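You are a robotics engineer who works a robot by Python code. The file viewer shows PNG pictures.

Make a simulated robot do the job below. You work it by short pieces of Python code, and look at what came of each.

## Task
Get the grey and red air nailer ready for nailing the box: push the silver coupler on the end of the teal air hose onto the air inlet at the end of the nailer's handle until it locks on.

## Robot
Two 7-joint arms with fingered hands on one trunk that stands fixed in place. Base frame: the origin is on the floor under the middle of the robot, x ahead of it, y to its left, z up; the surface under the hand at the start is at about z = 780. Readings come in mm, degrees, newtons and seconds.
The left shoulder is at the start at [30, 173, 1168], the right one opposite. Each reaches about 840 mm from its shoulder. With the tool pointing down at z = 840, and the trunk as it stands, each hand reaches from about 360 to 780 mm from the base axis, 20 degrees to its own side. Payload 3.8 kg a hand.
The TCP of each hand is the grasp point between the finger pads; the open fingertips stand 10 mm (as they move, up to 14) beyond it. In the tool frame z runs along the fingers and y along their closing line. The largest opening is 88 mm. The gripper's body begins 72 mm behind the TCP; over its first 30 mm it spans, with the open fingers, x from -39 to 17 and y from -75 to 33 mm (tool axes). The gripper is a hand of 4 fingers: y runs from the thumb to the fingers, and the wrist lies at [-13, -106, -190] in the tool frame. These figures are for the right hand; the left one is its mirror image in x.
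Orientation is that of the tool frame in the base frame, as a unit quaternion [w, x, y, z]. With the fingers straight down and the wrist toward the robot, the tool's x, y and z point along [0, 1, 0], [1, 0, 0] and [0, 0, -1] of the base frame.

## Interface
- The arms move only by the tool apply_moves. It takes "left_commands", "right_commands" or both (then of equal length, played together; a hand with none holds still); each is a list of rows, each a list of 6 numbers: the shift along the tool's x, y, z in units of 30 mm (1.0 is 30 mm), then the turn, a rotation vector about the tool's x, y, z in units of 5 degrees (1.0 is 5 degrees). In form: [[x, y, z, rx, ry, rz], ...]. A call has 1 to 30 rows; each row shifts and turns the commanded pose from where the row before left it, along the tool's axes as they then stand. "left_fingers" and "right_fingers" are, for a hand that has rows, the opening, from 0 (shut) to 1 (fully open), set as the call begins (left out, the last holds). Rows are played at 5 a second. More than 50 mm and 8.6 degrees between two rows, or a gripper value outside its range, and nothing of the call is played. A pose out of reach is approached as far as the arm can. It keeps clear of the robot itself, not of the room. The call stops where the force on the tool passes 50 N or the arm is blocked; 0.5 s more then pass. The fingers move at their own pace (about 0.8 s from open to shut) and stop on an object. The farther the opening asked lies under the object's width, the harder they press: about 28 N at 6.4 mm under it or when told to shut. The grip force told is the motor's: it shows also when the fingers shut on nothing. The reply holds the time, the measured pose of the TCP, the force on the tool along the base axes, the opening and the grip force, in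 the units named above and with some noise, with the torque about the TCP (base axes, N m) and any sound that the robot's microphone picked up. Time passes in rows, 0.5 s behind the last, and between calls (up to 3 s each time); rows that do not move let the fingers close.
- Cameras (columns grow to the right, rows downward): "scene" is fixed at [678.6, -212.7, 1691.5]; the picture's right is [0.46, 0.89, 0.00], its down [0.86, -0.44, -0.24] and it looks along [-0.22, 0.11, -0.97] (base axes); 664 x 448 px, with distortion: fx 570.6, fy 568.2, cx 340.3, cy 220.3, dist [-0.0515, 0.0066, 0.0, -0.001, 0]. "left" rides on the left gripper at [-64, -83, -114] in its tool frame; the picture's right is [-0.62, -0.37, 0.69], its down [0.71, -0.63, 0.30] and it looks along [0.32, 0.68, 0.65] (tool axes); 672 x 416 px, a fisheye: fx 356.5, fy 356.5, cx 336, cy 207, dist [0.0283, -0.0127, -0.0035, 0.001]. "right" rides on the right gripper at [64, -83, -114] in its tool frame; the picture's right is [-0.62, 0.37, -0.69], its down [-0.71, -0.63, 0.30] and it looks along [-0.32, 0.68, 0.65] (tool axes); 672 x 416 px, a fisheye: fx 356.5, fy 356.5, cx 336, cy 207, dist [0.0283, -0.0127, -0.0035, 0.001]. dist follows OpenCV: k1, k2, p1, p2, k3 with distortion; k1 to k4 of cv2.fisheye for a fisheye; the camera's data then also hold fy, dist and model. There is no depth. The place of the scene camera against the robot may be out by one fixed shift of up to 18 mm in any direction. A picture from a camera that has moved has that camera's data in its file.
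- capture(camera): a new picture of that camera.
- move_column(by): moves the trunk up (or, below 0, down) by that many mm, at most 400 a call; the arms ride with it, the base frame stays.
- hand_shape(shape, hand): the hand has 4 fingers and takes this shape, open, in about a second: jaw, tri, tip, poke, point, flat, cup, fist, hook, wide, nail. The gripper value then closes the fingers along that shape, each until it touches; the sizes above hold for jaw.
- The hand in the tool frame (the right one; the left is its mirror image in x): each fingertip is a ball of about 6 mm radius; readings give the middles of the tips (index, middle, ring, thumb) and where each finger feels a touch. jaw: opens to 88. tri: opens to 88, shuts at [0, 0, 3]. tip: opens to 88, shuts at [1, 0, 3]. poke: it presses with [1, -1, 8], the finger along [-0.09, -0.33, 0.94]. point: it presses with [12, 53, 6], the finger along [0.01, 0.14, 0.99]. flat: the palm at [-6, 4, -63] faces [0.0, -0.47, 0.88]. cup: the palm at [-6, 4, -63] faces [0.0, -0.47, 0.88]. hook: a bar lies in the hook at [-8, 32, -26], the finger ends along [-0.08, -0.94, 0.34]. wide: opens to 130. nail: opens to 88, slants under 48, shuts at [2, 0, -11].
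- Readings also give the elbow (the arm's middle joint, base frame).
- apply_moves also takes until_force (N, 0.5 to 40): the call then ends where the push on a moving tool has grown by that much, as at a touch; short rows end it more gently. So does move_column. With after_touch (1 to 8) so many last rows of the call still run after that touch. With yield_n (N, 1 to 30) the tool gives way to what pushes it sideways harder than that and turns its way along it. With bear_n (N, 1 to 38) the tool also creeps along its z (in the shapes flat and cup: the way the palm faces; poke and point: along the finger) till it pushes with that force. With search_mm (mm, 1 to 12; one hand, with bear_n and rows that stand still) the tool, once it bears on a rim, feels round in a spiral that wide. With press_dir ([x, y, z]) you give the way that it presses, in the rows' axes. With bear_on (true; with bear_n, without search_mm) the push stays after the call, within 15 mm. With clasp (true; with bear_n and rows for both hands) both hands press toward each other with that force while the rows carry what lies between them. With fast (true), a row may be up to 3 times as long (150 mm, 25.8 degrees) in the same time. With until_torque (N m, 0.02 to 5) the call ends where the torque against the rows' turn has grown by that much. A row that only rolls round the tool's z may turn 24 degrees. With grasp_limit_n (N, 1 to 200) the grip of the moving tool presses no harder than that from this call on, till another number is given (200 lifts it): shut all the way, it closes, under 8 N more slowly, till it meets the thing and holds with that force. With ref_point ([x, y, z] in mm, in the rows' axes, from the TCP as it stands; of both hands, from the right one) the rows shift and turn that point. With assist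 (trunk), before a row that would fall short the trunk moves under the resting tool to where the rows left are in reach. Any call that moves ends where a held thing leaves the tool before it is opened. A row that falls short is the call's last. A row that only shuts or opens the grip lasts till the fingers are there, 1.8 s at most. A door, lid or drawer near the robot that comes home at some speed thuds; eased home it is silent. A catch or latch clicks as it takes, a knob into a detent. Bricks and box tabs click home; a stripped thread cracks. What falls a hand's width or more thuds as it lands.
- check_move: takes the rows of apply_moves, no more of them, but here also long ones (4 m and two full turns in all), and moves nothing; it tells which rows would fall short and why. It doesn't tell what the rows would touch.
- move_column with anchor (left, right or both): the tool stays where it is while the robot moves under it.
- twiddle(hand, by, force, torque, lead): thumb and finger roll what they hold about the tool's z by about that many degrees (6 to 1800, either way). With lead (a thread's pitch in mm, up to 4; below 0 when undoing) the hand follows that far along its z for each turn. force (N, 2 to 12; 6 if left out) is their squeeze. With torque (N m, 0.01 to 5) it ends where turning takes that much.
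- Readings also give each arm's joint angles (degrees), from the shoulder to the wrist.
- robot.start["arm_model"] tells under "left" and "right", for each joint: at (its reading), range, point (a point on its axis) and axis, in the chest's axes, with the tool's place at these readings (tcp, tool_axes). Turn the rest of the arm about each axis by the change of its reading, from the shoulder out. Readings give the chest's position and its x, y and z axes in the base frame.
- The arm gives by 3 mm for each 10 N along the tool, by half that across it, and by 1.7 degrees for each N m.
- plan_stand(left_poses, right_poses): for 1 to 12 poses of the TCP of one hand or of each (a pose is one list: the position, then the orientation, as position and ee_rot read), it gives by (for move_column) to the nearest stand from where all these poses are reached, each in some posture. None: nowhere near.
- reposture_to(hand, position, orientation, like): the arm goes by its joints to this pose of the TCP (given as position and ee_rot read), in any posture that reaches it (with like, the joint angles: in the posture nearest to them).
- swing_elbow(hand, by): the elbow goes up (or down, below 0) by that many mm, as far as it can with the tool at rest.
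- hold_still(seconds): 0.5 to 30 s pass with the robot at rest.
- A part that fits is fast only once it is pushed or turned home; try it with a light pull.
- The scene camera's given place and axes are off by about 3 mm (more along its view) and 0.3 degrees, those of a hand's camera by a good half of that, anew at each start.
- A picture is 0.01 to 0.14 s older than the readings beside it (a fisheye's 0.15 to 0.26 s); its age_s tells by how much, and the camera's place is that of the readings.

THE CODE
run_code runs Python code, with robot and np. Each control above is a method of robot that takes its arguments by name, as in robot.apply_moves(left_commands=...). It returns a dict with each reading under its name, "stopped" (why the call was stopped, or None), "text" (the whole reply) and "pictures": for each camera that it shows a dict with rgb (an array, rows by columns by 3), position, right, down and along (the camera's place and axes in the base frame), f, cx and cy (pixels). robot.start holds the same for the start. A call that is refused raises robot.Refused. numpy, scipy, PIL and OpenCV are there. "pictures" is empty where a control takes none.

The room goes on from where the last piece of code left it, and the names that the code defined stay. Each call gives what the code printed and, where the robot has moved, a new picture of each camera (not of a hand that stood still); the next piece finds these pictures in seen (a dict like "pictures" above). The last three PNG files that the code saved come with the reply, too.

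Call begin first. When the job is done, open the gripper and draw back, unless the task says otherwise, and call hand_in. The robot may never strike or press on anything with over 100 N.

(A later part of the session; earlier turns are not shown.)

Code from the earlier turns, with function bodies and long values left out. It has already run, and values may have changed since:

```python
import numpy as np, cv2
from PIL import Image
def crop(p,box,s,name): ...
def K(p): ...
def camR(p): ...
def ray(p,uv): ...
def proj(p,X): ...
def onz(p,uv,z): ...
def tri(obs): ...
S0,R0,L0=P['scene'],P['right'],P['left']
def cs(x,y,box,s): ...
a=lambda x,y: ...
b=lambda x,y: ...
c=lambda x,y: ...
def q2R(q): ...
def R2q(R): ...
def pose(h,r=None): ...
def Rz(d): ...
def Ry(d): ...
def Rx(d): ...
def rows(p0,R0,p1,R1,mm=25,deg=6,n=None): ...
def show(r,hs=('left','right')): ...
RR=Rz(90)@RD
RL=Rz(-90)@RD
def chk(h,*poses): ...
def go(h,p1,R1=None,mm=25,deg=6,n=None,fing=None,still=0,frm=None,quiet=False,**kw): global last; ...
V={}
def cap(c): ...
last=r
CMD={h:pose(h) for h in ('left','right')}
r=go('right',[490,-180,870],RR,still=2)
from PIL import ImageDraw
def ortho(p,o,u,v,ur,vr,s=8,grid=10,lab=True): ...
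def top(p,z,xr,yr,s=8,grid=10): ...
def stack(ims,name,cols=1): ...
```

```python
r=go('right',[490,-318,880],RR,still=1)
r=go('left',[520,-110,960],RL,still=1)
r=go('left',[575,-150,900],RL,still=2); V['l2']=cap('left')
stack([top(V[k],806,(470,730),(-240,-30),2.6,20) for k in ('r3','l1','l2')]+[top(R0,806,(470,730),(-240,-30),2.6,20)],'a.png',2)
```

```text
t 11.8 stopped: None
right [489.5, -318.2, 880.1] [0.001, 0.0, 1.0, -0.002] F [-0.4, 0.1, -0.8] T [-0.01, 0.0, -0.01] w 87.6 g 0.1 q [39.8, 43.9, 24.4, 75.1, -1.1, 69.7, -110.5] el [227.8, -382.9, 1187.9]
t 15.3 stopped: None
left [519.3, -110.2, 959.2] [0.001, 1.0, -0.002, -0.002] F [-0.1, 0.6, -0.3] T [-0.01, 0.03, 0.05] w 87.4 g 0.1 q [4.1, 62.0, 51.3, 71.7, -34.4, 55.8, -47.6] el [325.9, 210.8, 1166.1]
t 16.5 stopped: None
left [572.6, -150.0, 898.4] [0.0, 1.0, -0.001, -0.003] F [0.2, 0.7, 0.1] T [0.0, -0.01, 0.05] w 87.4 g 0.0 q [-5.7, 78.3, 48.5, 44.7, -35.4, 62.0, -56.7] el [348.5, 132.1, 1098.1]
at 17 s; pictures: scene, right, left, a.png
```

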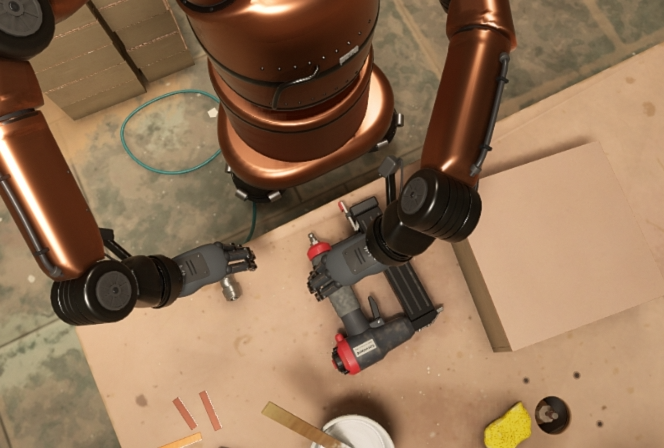

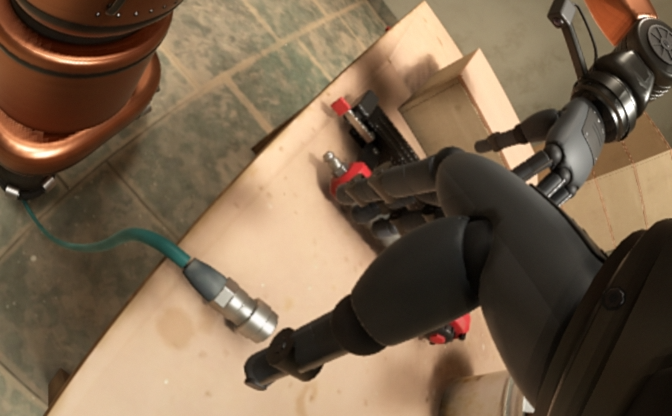

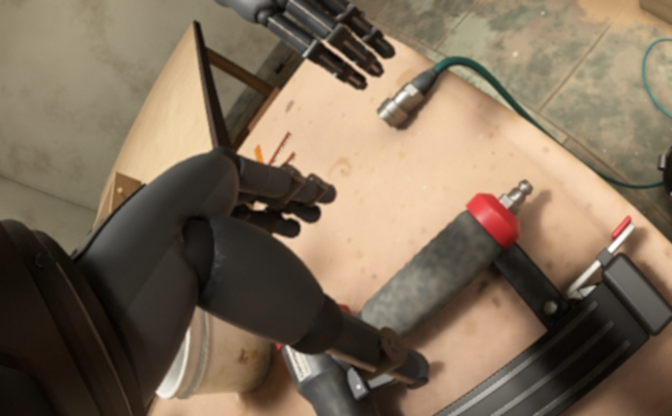

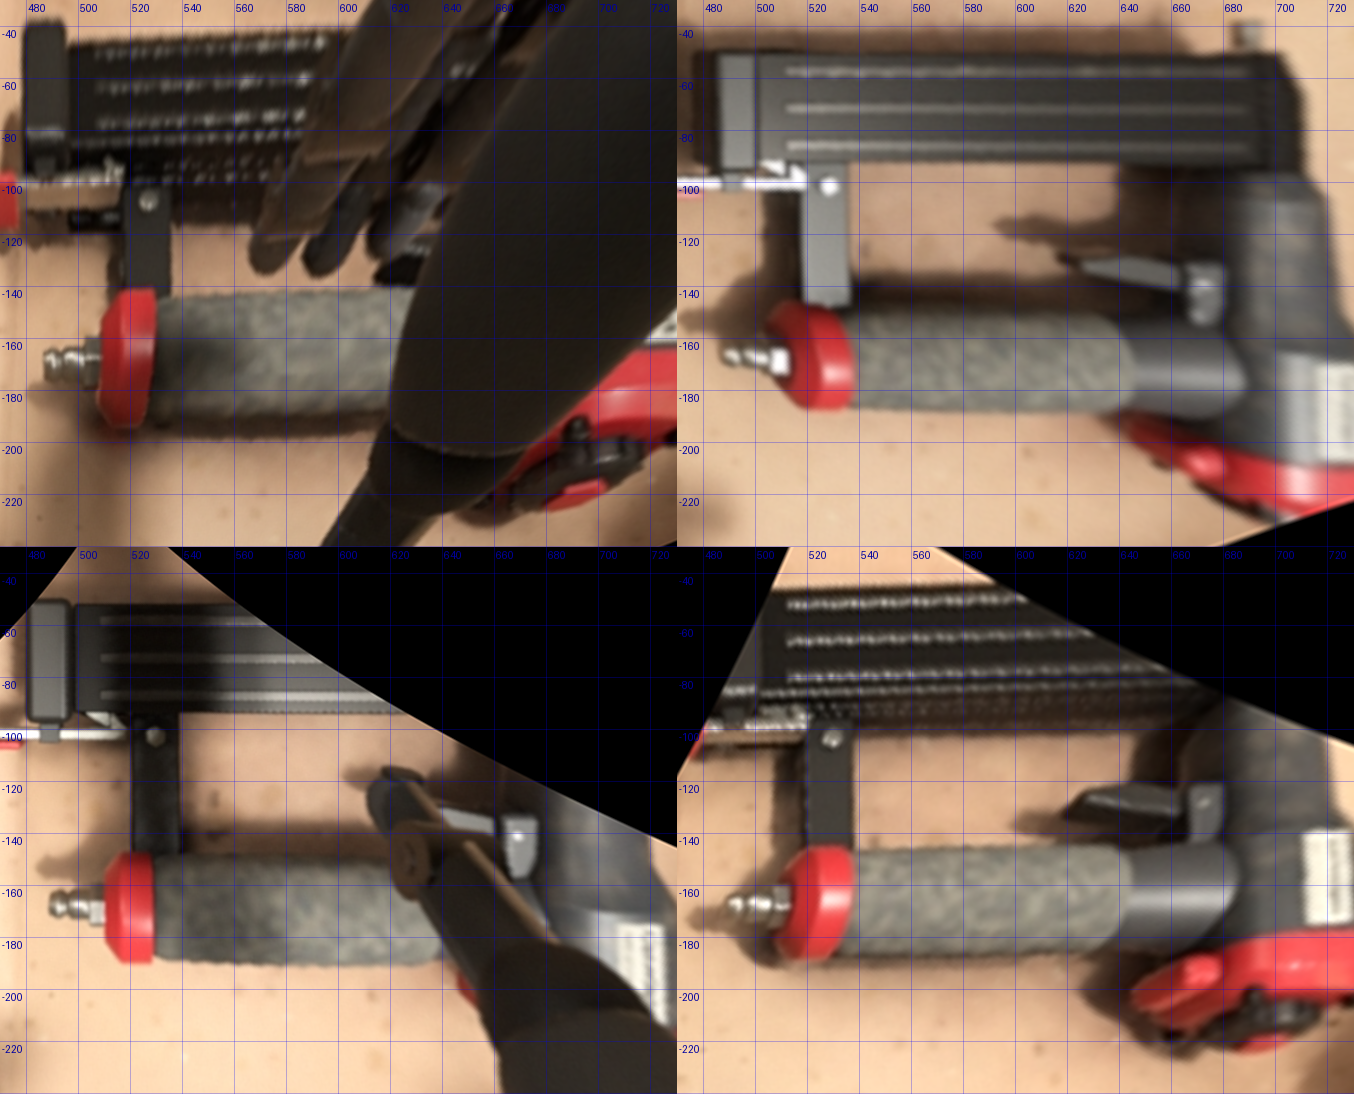

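```python
V['r5']=seen['right']; V['r0']=R0; V['l0']=L0
from scipy import ndimage as ndi
def hp(im): 
    g=np.asarray(im.convert('L'),float); return ndi.gaussian_filter(g,1.5)-ndi.gaussian_filter(g,10)
def sweep(a,b,xr,yr):
    out=[]
    for z in np.arange(772,792,1.):
        A=hp(top(V[a],z,xr,yr,2,0));B=hp(top(V[b],z,xr,yr,2,0))
        out.append((np.corrcoef(A.ravel(),B.ravel())[0,1],z))
    return max(out)
for a_,b_ in [('r0','r3'),('r1','r3'),('r0','r2'),('r2','r3'),('l2','r3'),('l2','r0'),('l2','l1'),('r4','r3'),('r4','r1')]:
    print(a_,b_,sweep(a_,b_,(465,520),(-290,-215)))
# silhouettes of the handle: side views
def side(p,y,xr,zr,s=8,grid=10): return ortho(p,[0,y,0],[1,0,0],[0,0,1],xr,(zr[1],zr[0]),s,grid)
stack([top(V[k],806,(480,660),(-200,-135),3.6,10) for k in ('r3','l1','l2','r0','r4','l0')],'a.png',2)
stack([top(V[k],794,(440,545),(-345,-290),6) for k in ('r5','l2')]+[side(V[k],-318,(440,545),(768,823),6) for k in ('r5','l2')],'b.png',2)
for k in V: print(k,V[k]['position'])
```

```text
r0 r3 (np.float64(0.40576557541533753), np.float64(788.0))
r1 r3 (np.float64(0.2773928840246585), np.float64(783.0))
r0 r2 (np.float64(0.3614497926642314), np.float64(783.0))
r2 r3 (np.float64(0.26578255230410885), np.float64(783.0))
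l2 r3 (np.float64(0.10642472091108376), np.float64(783.0))
l2 r0 (np.float64(0.5184714446121225), np.float64(784.0))
l2 l1 (np.float64(0.2774633727598018), np.float64(783.0))
r4 r3 (np.float64(0.003320082326241871), np.float64(786.0))
r4 r1 (np.float64(0.006278268015422321), np.float64(785.0))
r1 [ 426.9 -398.2 1014. ]
s1 [ 678.6 -212.7 1691.5]
r2 [ 435.6 -392.9  964.6]
l1 [ 344.8  -42.3 1110.7]
r3 [ 485.  -327.9  985. ]
r4 [ 426.5 -261.7  984.8]
l2 [ 509.9  -65.4 1013.3]
r5 [ 426.7 -401.3  995. ]
r0 [ 356.8 -335.2 1154.7]
l0 [ 344.1  -42.1 1241.4]
at 17 s; pictures: a.png, b.png
```

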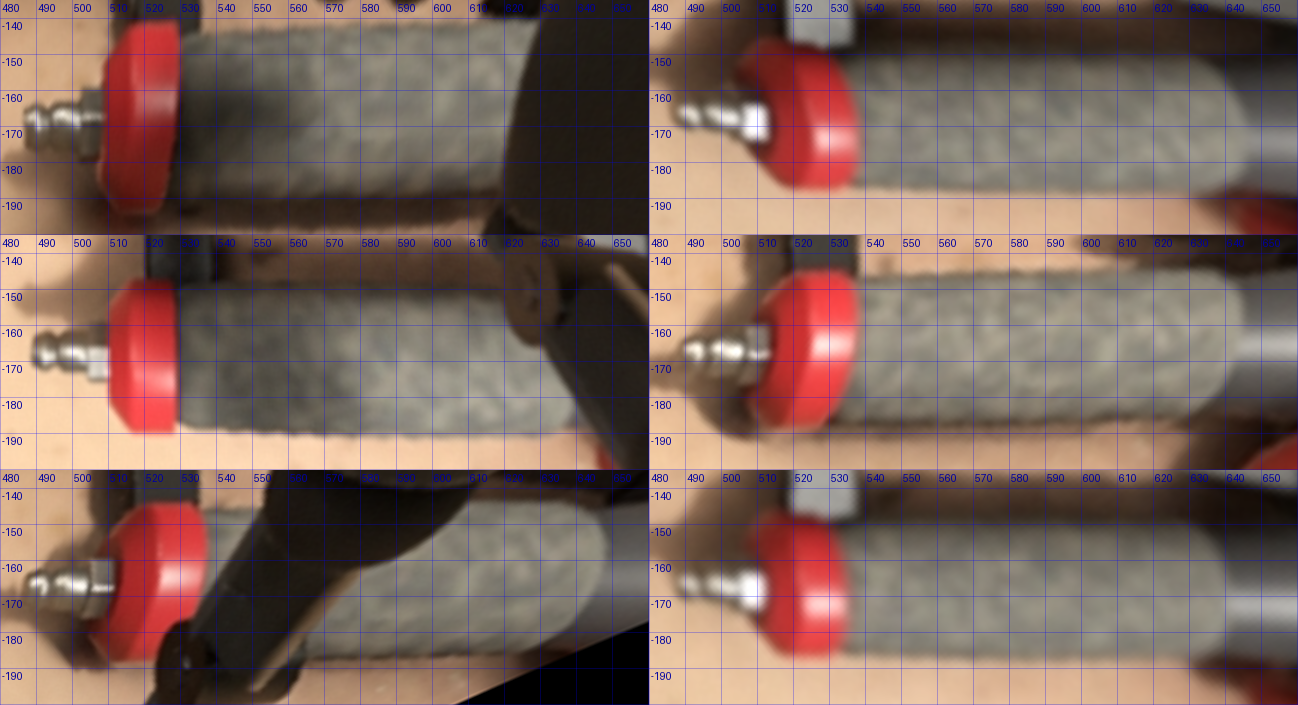

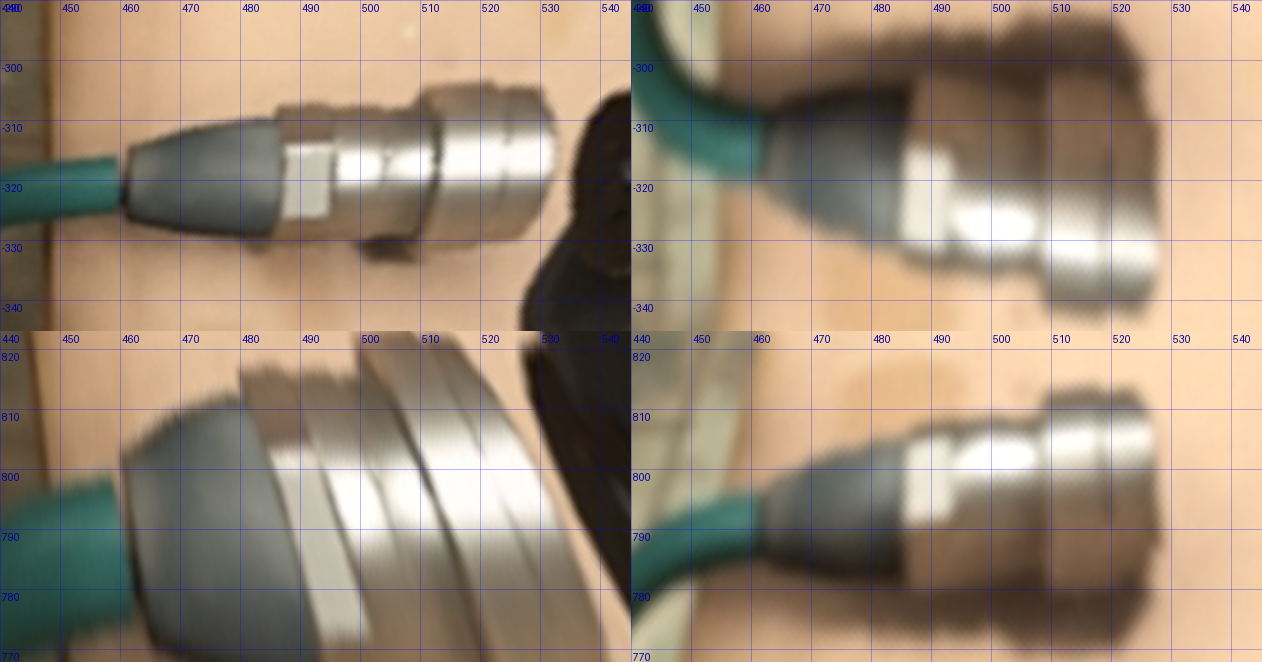

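```python
def fing(h,v,n=5,**kw):
    global last
    r=robot.apply_moves(**{h+'_commands':[[0]*6]*n,h+'_fingers':v},**kw); last=r
    print(v,r[h+'_gripper_width'],r[h+'_gripper_force'],r[h+'_fingertips'],r['stopped']); return r
for v in (0.6,0.4,0.24): fing('right',v,3)
V['rj']=cap('right')
r=robot.hand_shape(shape='tri',hand='right'); print(r['right_fingertips'])
for v in (0.6,0.4,0.24): r=fing('right',v,3)
V['rt']=cap('right'); lt=cap('left')
stack([Image.fromarray(V['rj']['rgb']),Image.fromarray(V['rt']['rgb'])],'a.png',2)
crop(lt,(200,0,480,140),4,'b.png')
```

```text
0.6 53.1 0.1 [[5.4, 31.7, 2.9], [-8.3, 32.1, 3.0], [-23.1, 32.9, 0.8], [-0.9, -33.0, 3.0]] None
0.4 35.8 0.0 [[4.6, 23.9, 2.7], [-8.3, 23.7, 2.7], [-22.3, 24.0, -0.6], [0.0, -24.0, 3.0]] None
0.24 19.7 0.1 [[5.4, 15.5, 2.7], [-9.4, 15.8, 2.1], [-22.7, 16.9, -0.8], [-0.2, -14.3, 2.3]] None
[[6.9, 46.9, 3.7], [-7.5, 48.7, 3.4], [-21.8, -4.8, -43.7], [-0.3, -49.6, 1.3]]
0.6 52.6 0.0 [[7.9, 32.6, 3.5], [-6.6, 31.7, 3.1], [-21.3, -6.6, -46.3], [0.0, -32.1, 3.1]] None
0.4 34.9 0.2 [[6.6, 23.2, 2.6], [-7.1, 22.8, 3.4], [-21.3, -6.6, -46.3], [-0.4, -23.6, 1.7]] None
0.24 21.6 0.1 [[6.8, 16.2, 3.6], [-7.0, 16.8, 3.4], [-21.3, -6.6, -46.3], [0.1, -16.7, 2.1]] None
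at 26 s; pictures: scene, right, a.png, b.png
```

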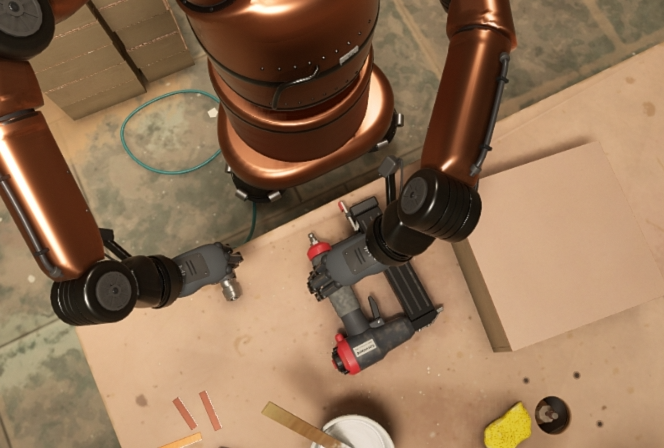

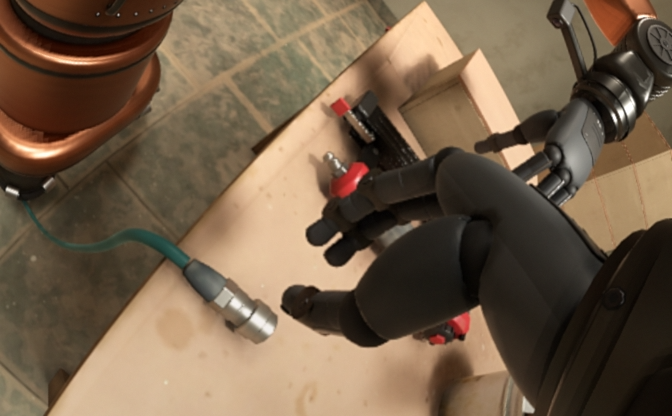

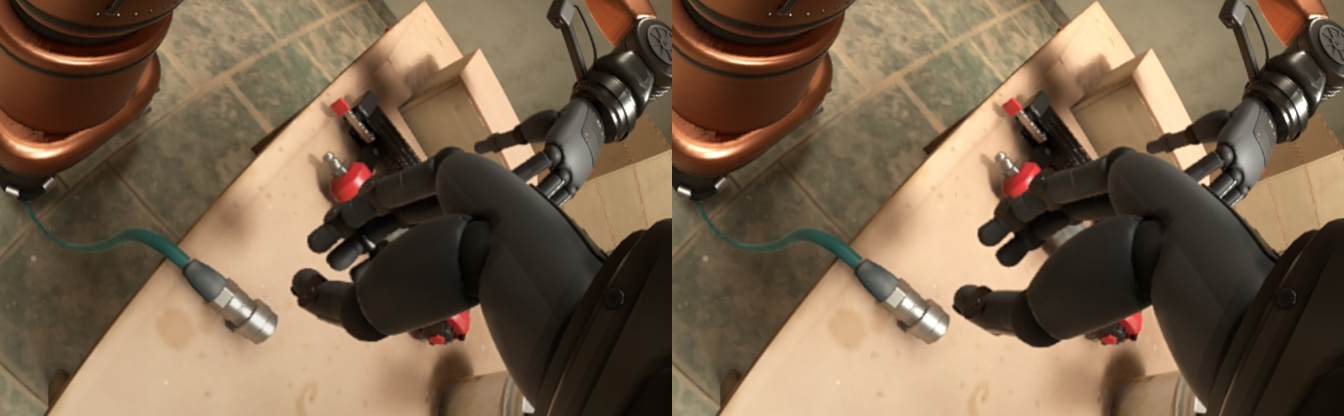

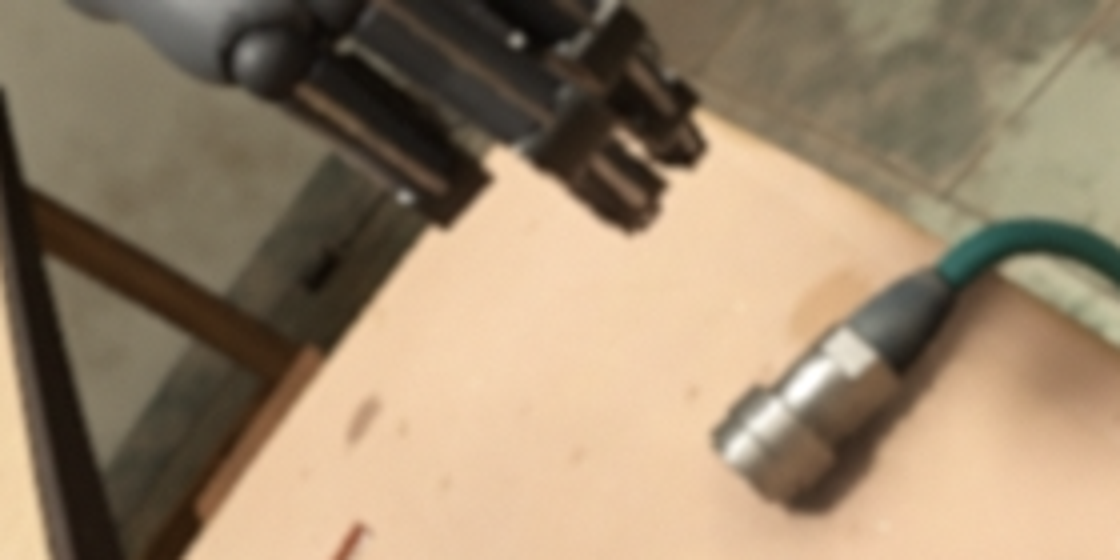

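```python
RG=Ry(-6)@RR
r=go('right',[491,-318,822],RG,fing=0.5,mm=15,still=3)
def correct(h,tp,tR,n=1):
    # shift the command by the error seen at rest
    global last
    for i in range(n):
        p,R=pose(h); go(h,tp,tR,frm=(p,R),n=1,still=3)
V['r6']=cap('right'); V['l3']=cap('left')
def mark(p,pts,box,s):
    im=Image.fromarray(p['rgb']).crop(box); im=im.resize((int(im.width*s),int(im.height*s)),Image.BICUBIC); d=ImageDraw.Draw(im)
    for X,c in pts:
        for u,v in proj(p,X):
            x=(u-box[0]+.5)*s;y=(v-box[1]+.5)*s; d.ellipse([x-3,y-3,x+3,y+3],fill=c)
    return im
def tips(h,r=None):
    r=r or last; p,R=pose(h,r); return p+np.array(r[h+'_fingertips'])@R.T
ax=np.array([[460,-318.2,790.3],[484,-318.1,792.9],[494,-318,794],[508,-318,795.5],[527,-317.9,797.5]])
print(tips('right'))
stack([mark(V['r6'],[(ax,'red'),(tips('right'),'lime')],(180,170,400,370),3),mark(V['l3'],[(ax,'red'),(tips('right'),'lime')],(330,20,470,150),4.6)],'a.png',2)
```

```text
t 27.3 stopped: None
right [491.7, -318.7, 820.7] [0.053, -0.001, 0.999, -0.002] F [-0.6, -0.7, -0.3] T [0.03, -0.02, -0.04] w 42.5 g 0.1 q [44.0, 47.3, 25.4, 80.7, -1.4, 57.9, -117.8] el [225.5, -399.3, 1164.0]
[[ 484.72 -290.13  816.73]
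 [ 499.22 -290.9   818.47]
 [ 507.99 -325.07  869.02]
 [ 491.74 -346.41  819.  ]]
at 27 s; pictures: scene, right, a.png
```

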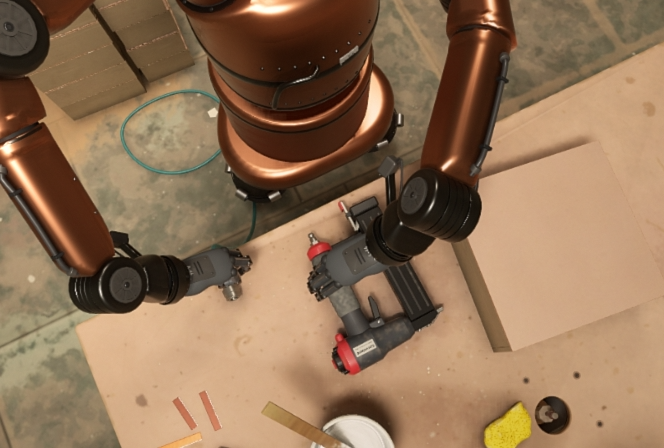

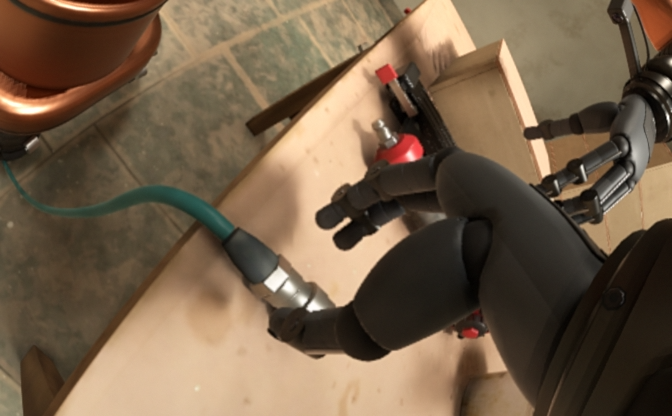

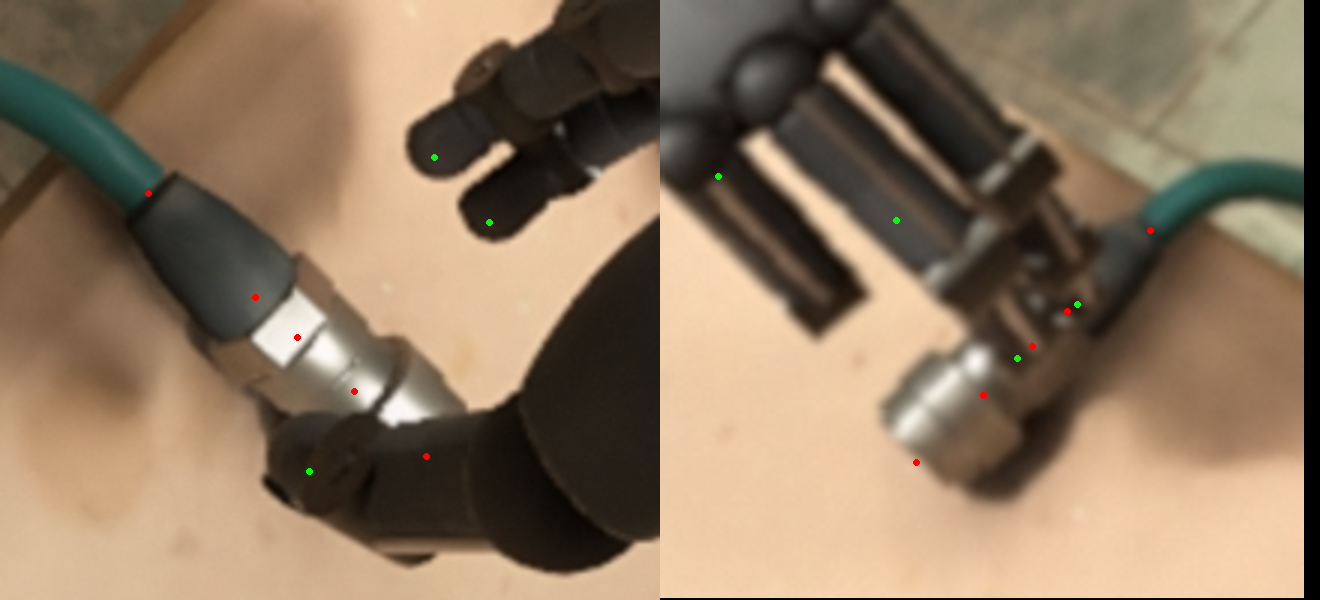

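```python
r=go('right',[493,-318,795.5],RG,mm=5,still=2,until_force=4)
print(tips('right'))
print([l for l in r['text'].split('\n') if 'touch' in l or 'sound' in l])
V['r7']=cap('right'); V['l4']=cap('left')
stack([mark(V['r7'],[(ax,'red'),(tips('right'),'lime')],(180,170,400,370),3),mark(V['l4'],[(ax,'red'),(tips('right'),'lime')],(330,20,470,150),4.6)],'a.png',2)
```

```text
t 29.1 stopped: None
right [492.8, -319.9, 794.6] [0.053, -0.001, 0.999, -0.002] F [-0.6, -0.2, -0.3] T [-0.01, 0.0, 0.01] w 42.5 g 0.0 q [44.2, 50.5, 24.8, 79.7, -2.2, 56.0, -119.0] el [231.5, -404.1, 1150.7]
[[ 485.82 -291.33  790.63]
 [ 500.32 -292.1   792.37]
 [ 509.09 -326.27  842.92]
 [ 492.84 -347.61  792.9 ]]
[]
at 29 s; pictures: scene, right, a.png
```

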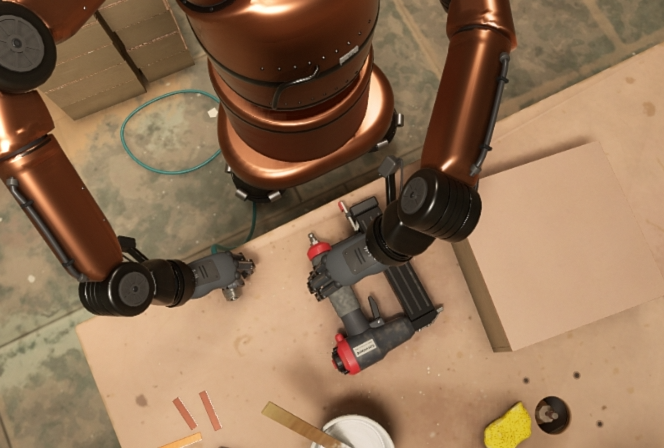

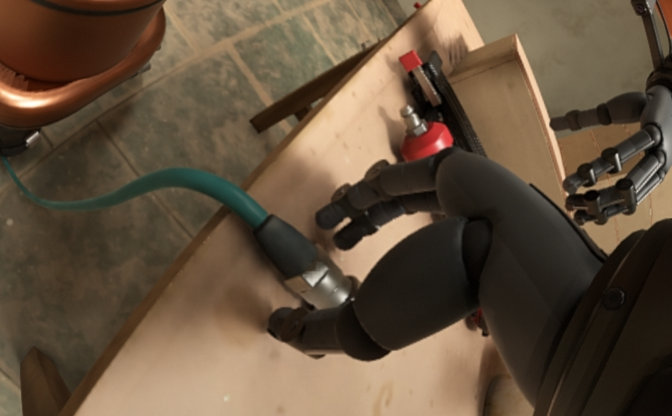

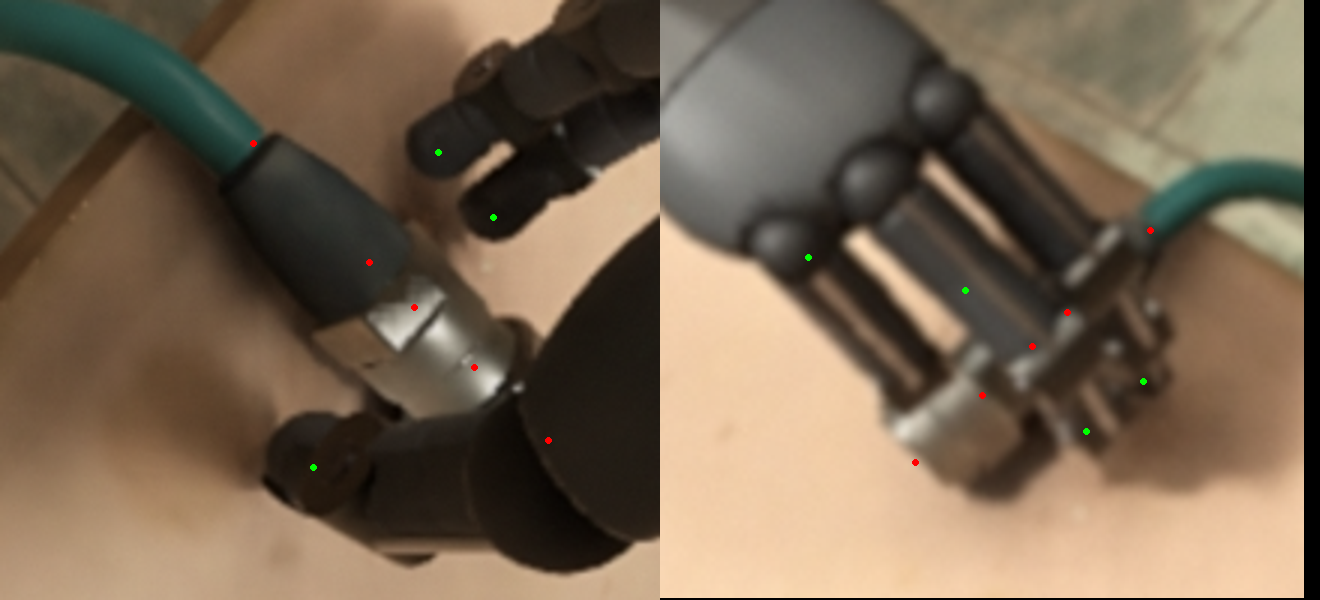

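```python
def extra(r):
    std=('time','left_position','left_ee','left_wrist','left_torque','left_gripper','left_shape','left_fingertips','left_joint','left_elbow','right_position','right_ee','right_wrist','right_torque','right_gripper','right_shape','right_fingertips','right_joint','right_elbow','trunk','chest','right joints','left joints')
    for l in r['text'].split('\n'):
        if not l.startswith(std): print('   >',l)
CMD['right']=pose('right')
r=go('right',CMD['right'][0]+[0.8,0.7,0.3],n=1,still=2,fing=0.33); extra(r)
r=fing('right',0.0,6); show(r,('right',)); extra(r)
V['r8']=cap('right'); V['l5']=cap('left')
stack([mark(V['r8'],[(ax,'red'),(tips('right'),'lime')],(180,170,400,370),3),mark(V['l5'],[(ax,'red'),(tips('right'),'lime')],(330,20,470,150),4.6)],'a.png',2)
```

```text
t 30.2 stopped: None
right [493.0, -318.4, 795.6] [0.053, -0.001, 0.999, -0.002] F [0.4, -1.8, 0.4] T [0.0, -0.03, 0.04] w 27.1 g 0.1 q [44.1, 50.5, 24.8, 79.6, -2.2, 56.0, -118.8] el [235.2, -400.3, 1148.0]
   > left_mean force: [0.03, 0.24, -0.12]
   > right_mean force: [-0.03, 0.3, -0.16]
0.0 11.2 28.2 [[1.3, 9.0, 2.3], [-7.9, 11.8, 3.1], [-21.3, -4.8, -53.7], [-1.3, -11.6, 2.3]] None
t 32.3 stopped: None
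right [493.4, -317.0, 795.6] [0.053, -0.001, 0.999, -0.003] F [-1.0, -0.5, 2.3] T [-0.01, 0.01, 0.08] w 11.2 g 28.2 q [44.0, 50.5, 24.8, 79.5, -2.2, 56.2, -118.8] el [235.2, -400.3, 1148.0]
   > left_mean force: [0.24, -0.04, 0.07]
   > right_mean force: [-0.52, -0.26, 1.07]
   > right_touch: [[0.6, 6.0, 2.5], [-8.6, 8.7, 3.3], -, [-1.4, -11.4, 1.8]]
at 32 s; pictures: scene, right, a.png
```

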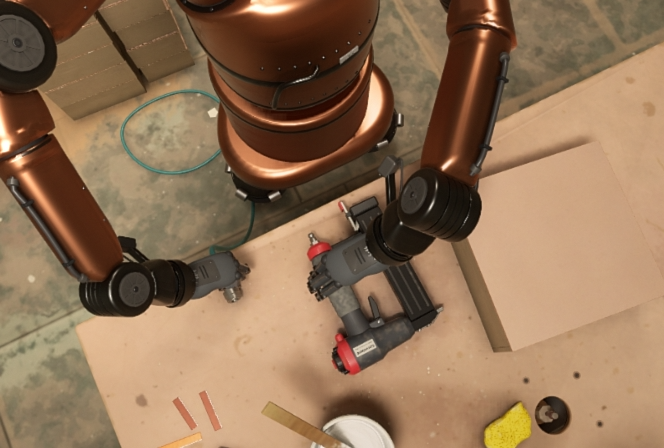

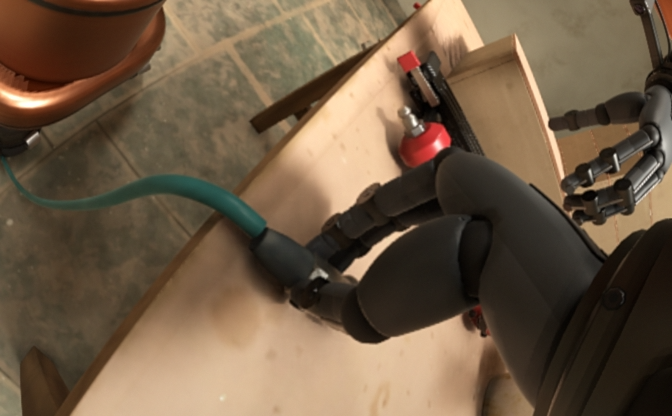

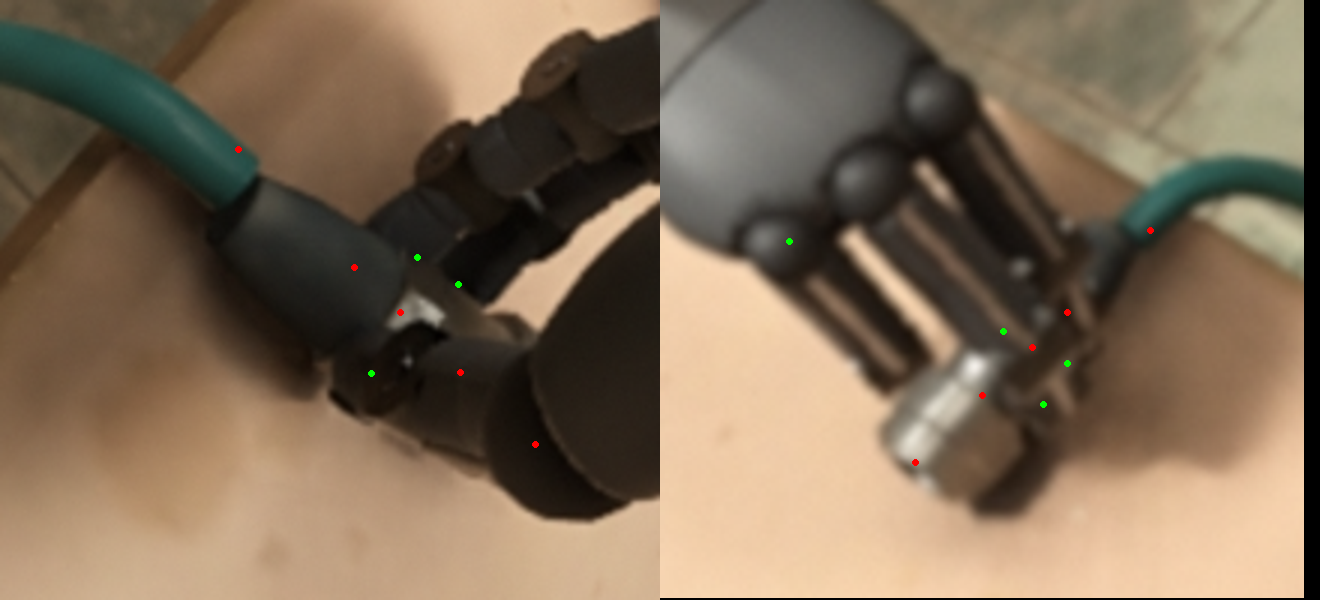

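```python
CMD['right']=(np.array([493.4,-317.5,795.6]),RG)
r=go('right',[492,-317.5,825],RG,mm=6,still=3); extra(r); print(r['right_fingertips'])
V['r9']=cap('right'); V['l6']=cap('left')
stack([mark(V['r9'],[(tips('right'),'lime')],(180,170,400,370),3),mark(V['l6'],[(tips('right'),'lime')],(320,10,460,140),4.6)],'a.png',2)
```

```text
t 34.2 stopped: stopped in row 5 (right hand): the held thing left the tool; the commanded pose is now the measured one
right [493.3, -319.3, 811.3] [0.052, 0.0, 0.999, -0.003] F [0.1, 0.2, -0.5] T [-0.02, -0.05, 0.01] w 0.0 g 23.4 q [43.9, 48.7, 25.2, 80.1, -1.8, 57.2, -118.1] el [228.9, -398.0, 1156.0]
   > stopped in row 5 (right hand): the held thing left the tool; the commanded pose is now the measured one
[[7.9, 4.1, 3.8], [-7.0, 2.6, 2.6], [-20.9, -5.9, -47.6], [0.4, -3.6, 2.5]]
at 34 s; pictures: scene, right, a.png
```

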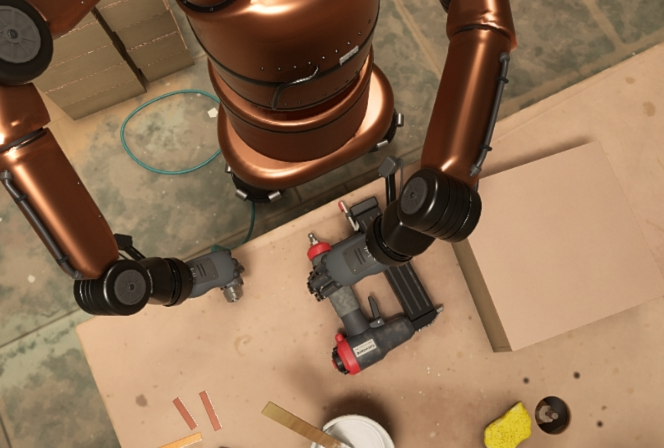

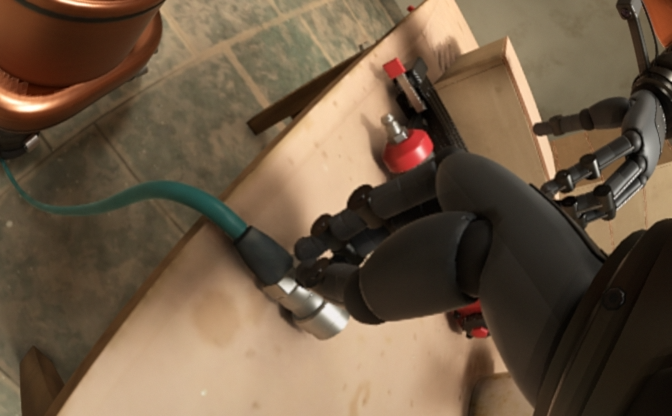

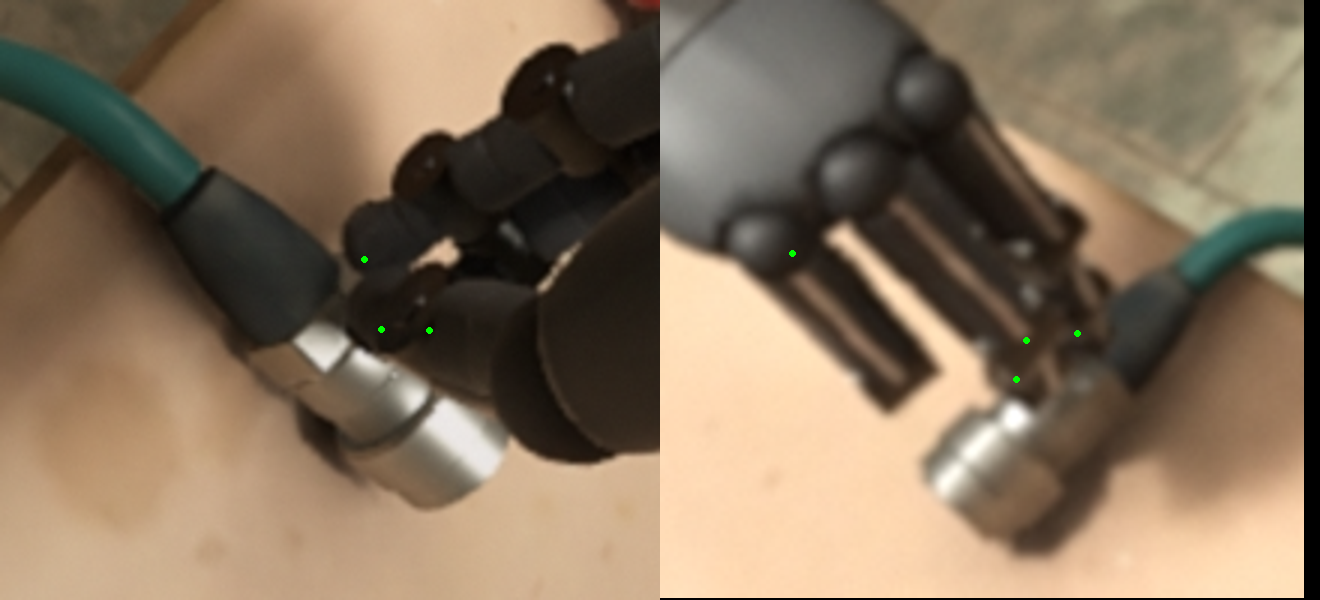

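```python
r=go('right',[492,-318,840],RG,mm=10,still=1,fing=0.4)
r=go('right',[500,-262,840],RR,still=2)
V['r10']=cap('right'); V['l7']=cap('left')
r=go('right',[500,-262,800],RR,mm=15,still=2)
r=go('right',[500,-262,783],RR,mm=1.5,until_force=3); extra(r); print(tips('right'))
r=robot.hold_still(seconds=0.6); last=r; show(r,('right',)); extra(r); print(tips('right'))
V['r11']=cap('right'); V['l8']=cap('left')
CMD['right']=pose('right')
r=go('right',[535,-250,850],RR,mm=12,still=2)
V['r12']=cap('right')
stack([top(V[k],793,(440,545),(-345,-290),6) for k in ('r10','r11','r12','l7')],'a.png',2)
```

```text
t 35.3 stopped: None
right [492.0, -317.0, 840.0] [0.052, 0.0, 0.999, -0.003] F [-0.3, 0.7, 0.6] T [-0.02, -0.03, 0.02] w 33.9 g 0.1 q [43.7, 45.1, 26.0, 81.4, -1.0, 59.0, -116.6] el [220.0, -394.9, 1175.6]
t 36.4 stopped: None
right [498.0, -261.0, 841.8] [0.001, 0.0, 1.0, 0.0] F [0.4, 0.6, 0.3] T [0.01, 0.02, -0.01] w 34.2 g 0.0 q [36.0, 47.3, 24.3, 80.7, -1.6, 60.1, -107.3] el [249.7, -370.7, 1176.8]
t 37.6 stopped: None
right [498.9, -260.3, 800.2] [0.001, 0.0, 1.0, 0.001] F [-0.5, -0.5, -0.2] T [-0.01, 0.0, 0.03] w 34.2 g 0.1 q [36.8, 51.8, 23.5, 80.2, -2.7, 56.7, -109.3] el [259.9, -376.2, 1149.4]
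t 40.0 stopped: stopped in row 10 (right hand): the force on the tool changed by as much as was asked; the commanded pose now lies on the row's line, as far along as the tool got
right [499.3, -259.8, 790.7] [0.002, 0.0, 1.0, 0.0] F [-0.9, -1.2, 1.7] T [-0.05, -0.01, 0.01] w 34.5 g 0.0 q [36.8, 53.2, 23.2, 79.4, -3.0, 56.1, -109.7] el [260.3, -376.1, 1145.5]
   > right_touch: [-, [-11.1, 22.9, 9.5], -, [2.8, -27.3, 9.7]]
   > stopped in row 10 (right hand): the force on the tool changed by as much as was asked; the commanded pose now lies on the row's line, as far along as the tool got
[[ 492.11 -235.8   787.17]
 [ 506.91 -235.7   788.13]
 [ 520.01 -265.7   838.38]
 [ 499.31 -283.1   787.6 ]]
t 40.6 stopped: None
right [499.3, -259.8, 790.7] [0.002, 0.0, 1.0, 0.001] F [-0.5, 0.4, 1.6] T [0.03, -0.01, 0.02] w 34.5 g 0.1 q [36.8, 53.2, 23.2, 79.4, -3.0, 56.1, -109.7] el [260.3, -376.1, 1145.5]
   > left_mean force: [0.14, -0.11, 0.01]
   > right_mean force: [-0.29, -0.24, 1.74]
   > right_touch: [-, [-10.6, 22.9, 10.4], -, [3.1, -27.3, 10.5]]
[[ 492.11 -235.79  787.22]
 [ 506.91 -235.69  788.18]
 [ 520.01 -265.8   838.37]
 [ 499.31 -283.09  787.55]]
t 42.3 stopped: None
right [535.1, -251.2, 850.2] [-0.002, -0.001, 1.0, -0.003] F [-0.4, -0.7, -1.0] T [-0.05, -0.03, 0.0] w 34.8 g 0.0 q [31.1, 52.3, 23.6, 69.5, -2.7, 65.4, -104.1] el [273.4, -353.5, 1157.9]
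at 42 s; pictures: scene, right, a.png
```

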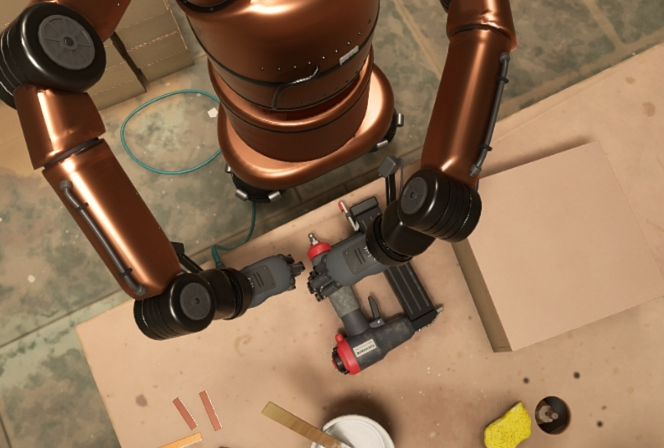

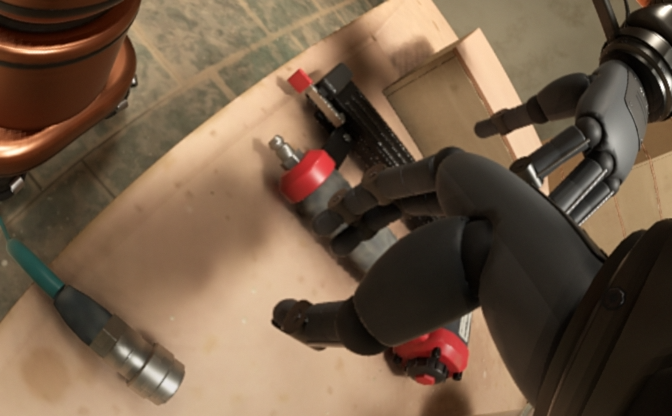

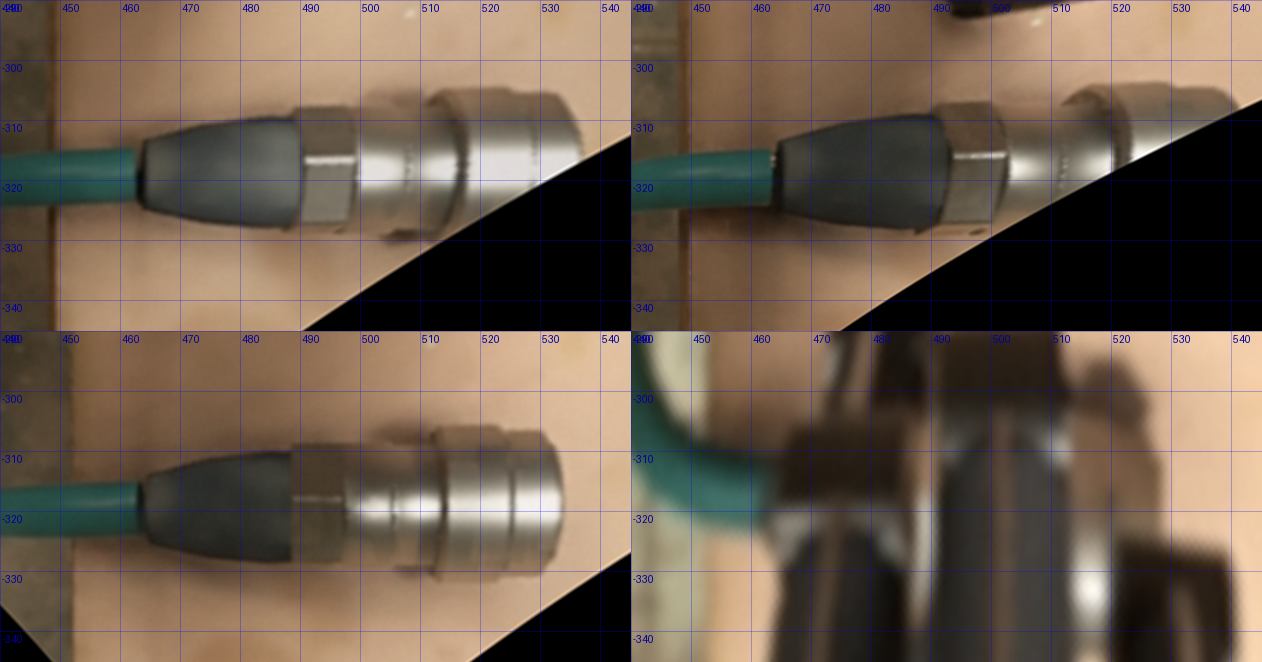

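```python
def goto(h,p,R=None,**kw):
    R=CMD[h][1] if R is None else R
    return go(h,p,R,frm=pose(h),**kw)
RG=Ry(-4)@RR
r=goto('right',[496,-318.7,825],RG,mm=15,still=2,fing=0.42)
r=goto('right',[497,-318.7,798],RG,mm=8,still=2)
r=goto('right',[497,-318.7,789],RG,mm=1.2,until_force=2.5); extra(r); print(tips('right'))
V['r13']=cap('right')
stack([mark(V['r13'],[(tips('right'),'lime')],(180,170,400,370),4)],'a.png',1)
```

```text
t 44.0 stopped: None
right [496.4, -318.5, 823.8] [0.035, 0.0, 0.999, 0.004] F [0.6, 0.4, -0.6] T [0.04, 0.0, 0.01] w 36.2 g 0.1 q [42.8, 48.8, 25.3, 77.1, -1.8, 61.4, -115.7] el [234.4, -395.8, 1159.7]
t 45.3 stopped: None
right [496.4, -319.9, 798.8] [0.035, 0.0, 0.999, -0.002] F [-0.7, 0.0, 0.5] T [0.01, -0.03, 0.03] w 36.2 g 0.1 q [42.9, 51.6, 24.5, 76.5, -2.9, 59.1, -116.7] el [238.4, -399.8, 1141.3]
t 47.8 stopped: stopped in row 9 (right hand): the force on the tool changed by as much as was asked; the commanded pose now lies on the row's line, as far along as the tool got
right [498.4, -318.1, 790.5] [0.035, 0.0, 0.999, -0.001] F [-0.4, 0.5, 1.9] T [0.0, 0.0, 0.04] w 36.3 g 0.2 q [42.8, 52.7, 24.4, 76.1, -3.1, 58.6, -117.0] el [240.7, -397.5, 1140.4]
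   > right_touch: [[11.2, 25.1, 9.9], -, -, -]
   > stopped in row 9 (right hand): the force on the tool changed by as much as was asked; the commanded pose now lies on the row's line, as far along as the tool got
[[ 491.46 -294.91  786.56]
 [ 505.88 -293.51  786.77]
 [ 515.92 -323.9   839.46]
 [ 498.77 -342.8   788.17]]
at 48 s; pictures: scene, right, a.png
```

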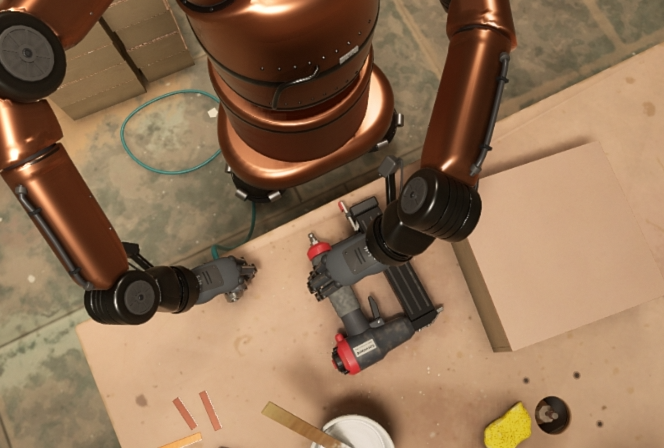

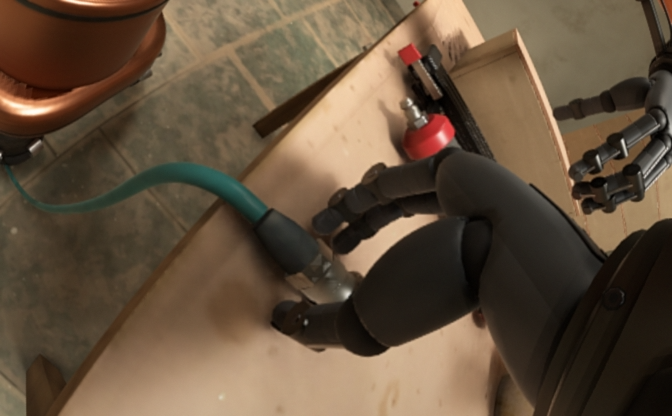

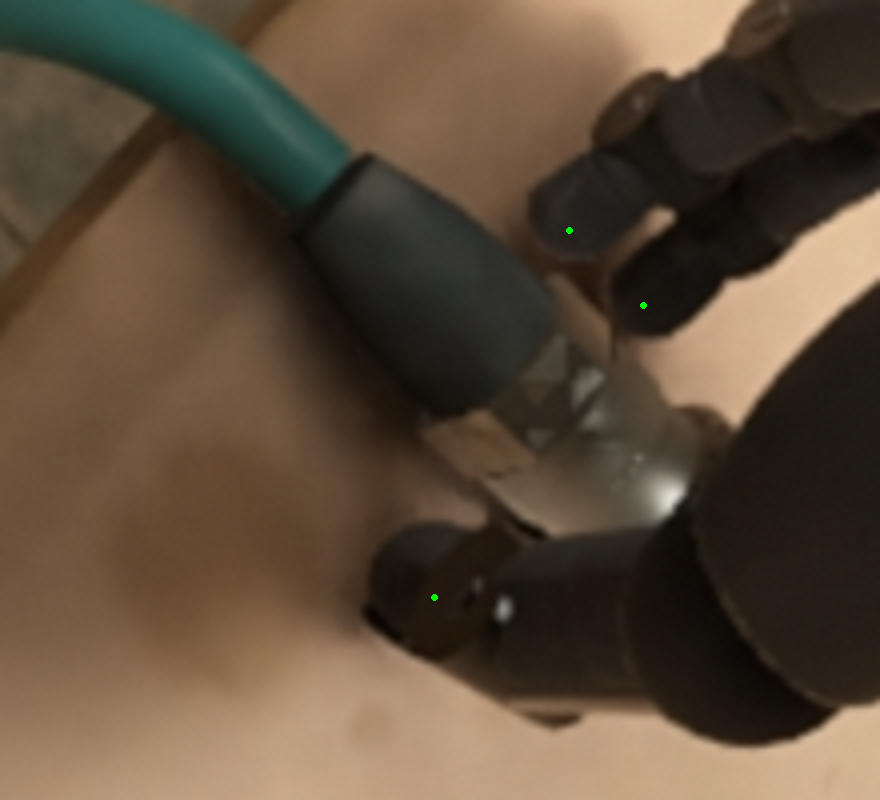

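```python
CMD['right']=pose('right')
r=go('right',CMD['right'][0]+[-0.7,-0.3,1.0],n=1,still=1)
ims=[]
for g in (4,8,14):
    r=fing('right',0.0,6,grasp_limit_n=g); extra(r)
    p=cap('right'); ims.append(mark(p,[(tips('right'),'lime')],(230,190,390,350),3))
show(r,('right',))
stack(ims,'a.png',3)
```

```text
t 48.2 stopped: None
right [496.3, -318.1, 789.9] [0.035, 0.0, 0.999, -0.002] F [0.7, -0.2, -0.1] T [0.0, -0.01, -0.01] w 36.3 g 0.1 q [42.9, 52.5, 24.4, 76.4, -3.1, 58.4, -117.0] el [241.5, -398.4, 1142.3]
0.0 12.8 3.5 [[6.5, 11.2, 3.8], [-7.5, 12.9, 3.6], [-21.3, -5.3, -52.6], [0.2, -16.3, 3.0]] None
   > left_mean force: [0.08, 0.1, 0.09]
   > right_mean force: [0.04, -0.04, 0.19]
   > right_touch: [[6.6, 7.0, 3.7], [-7.2, 9.3, 2.7], -, [0.4, -11.9, 2.0]]
0.0 13.1 7.6 [[7.8, 11.4, 3.2], [-7.6, 12.2, 3.1], [-20.6, -4.4, -54.1], [-0.1, -14.6, 3.9]] None
   > left_mean force: [0.04, -0.03, 0.24]
   > right_mean force: [-0.43, -0.34, -0.08]
   > right_touch: [[8.3, 7.0, 2.3], [-7.3, 8.8, 3.5], -, [-0.3, -10.9, 2.9]]
0.0 12.0 13.4 [[8.2, 11.2, 4.2], [-7.9, 12.3, 4.4], [-21.3, -2.3, -55.8], [1.6, -14.0, 2.2]] None
   > left_mean force: [-0.07, -0.01, 0.0]
   > right_mean force: [-0.24, 0.09, -0.24]
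   > right_touch: [[7.8, 7.9, 3.3], [-7.2, 9.7, 2.0], -, [1.2, -10.9, 0.4]]
t 53.8 stopped: None
right [496.3, -317.2, 793.6] [0.035, 0.0, 0.999, -0.001] F [0.1, -0.2, 0.3] T [-0.01, 0.02, -0.04] w 12.0 g 13.4 q [42.9, 52.2, 24.4, 76.7, -3.0, 58.4, -116.9] el [241.6, -395.4, 1144.0]
at 54 s; pictures: scene, right, a.png
```

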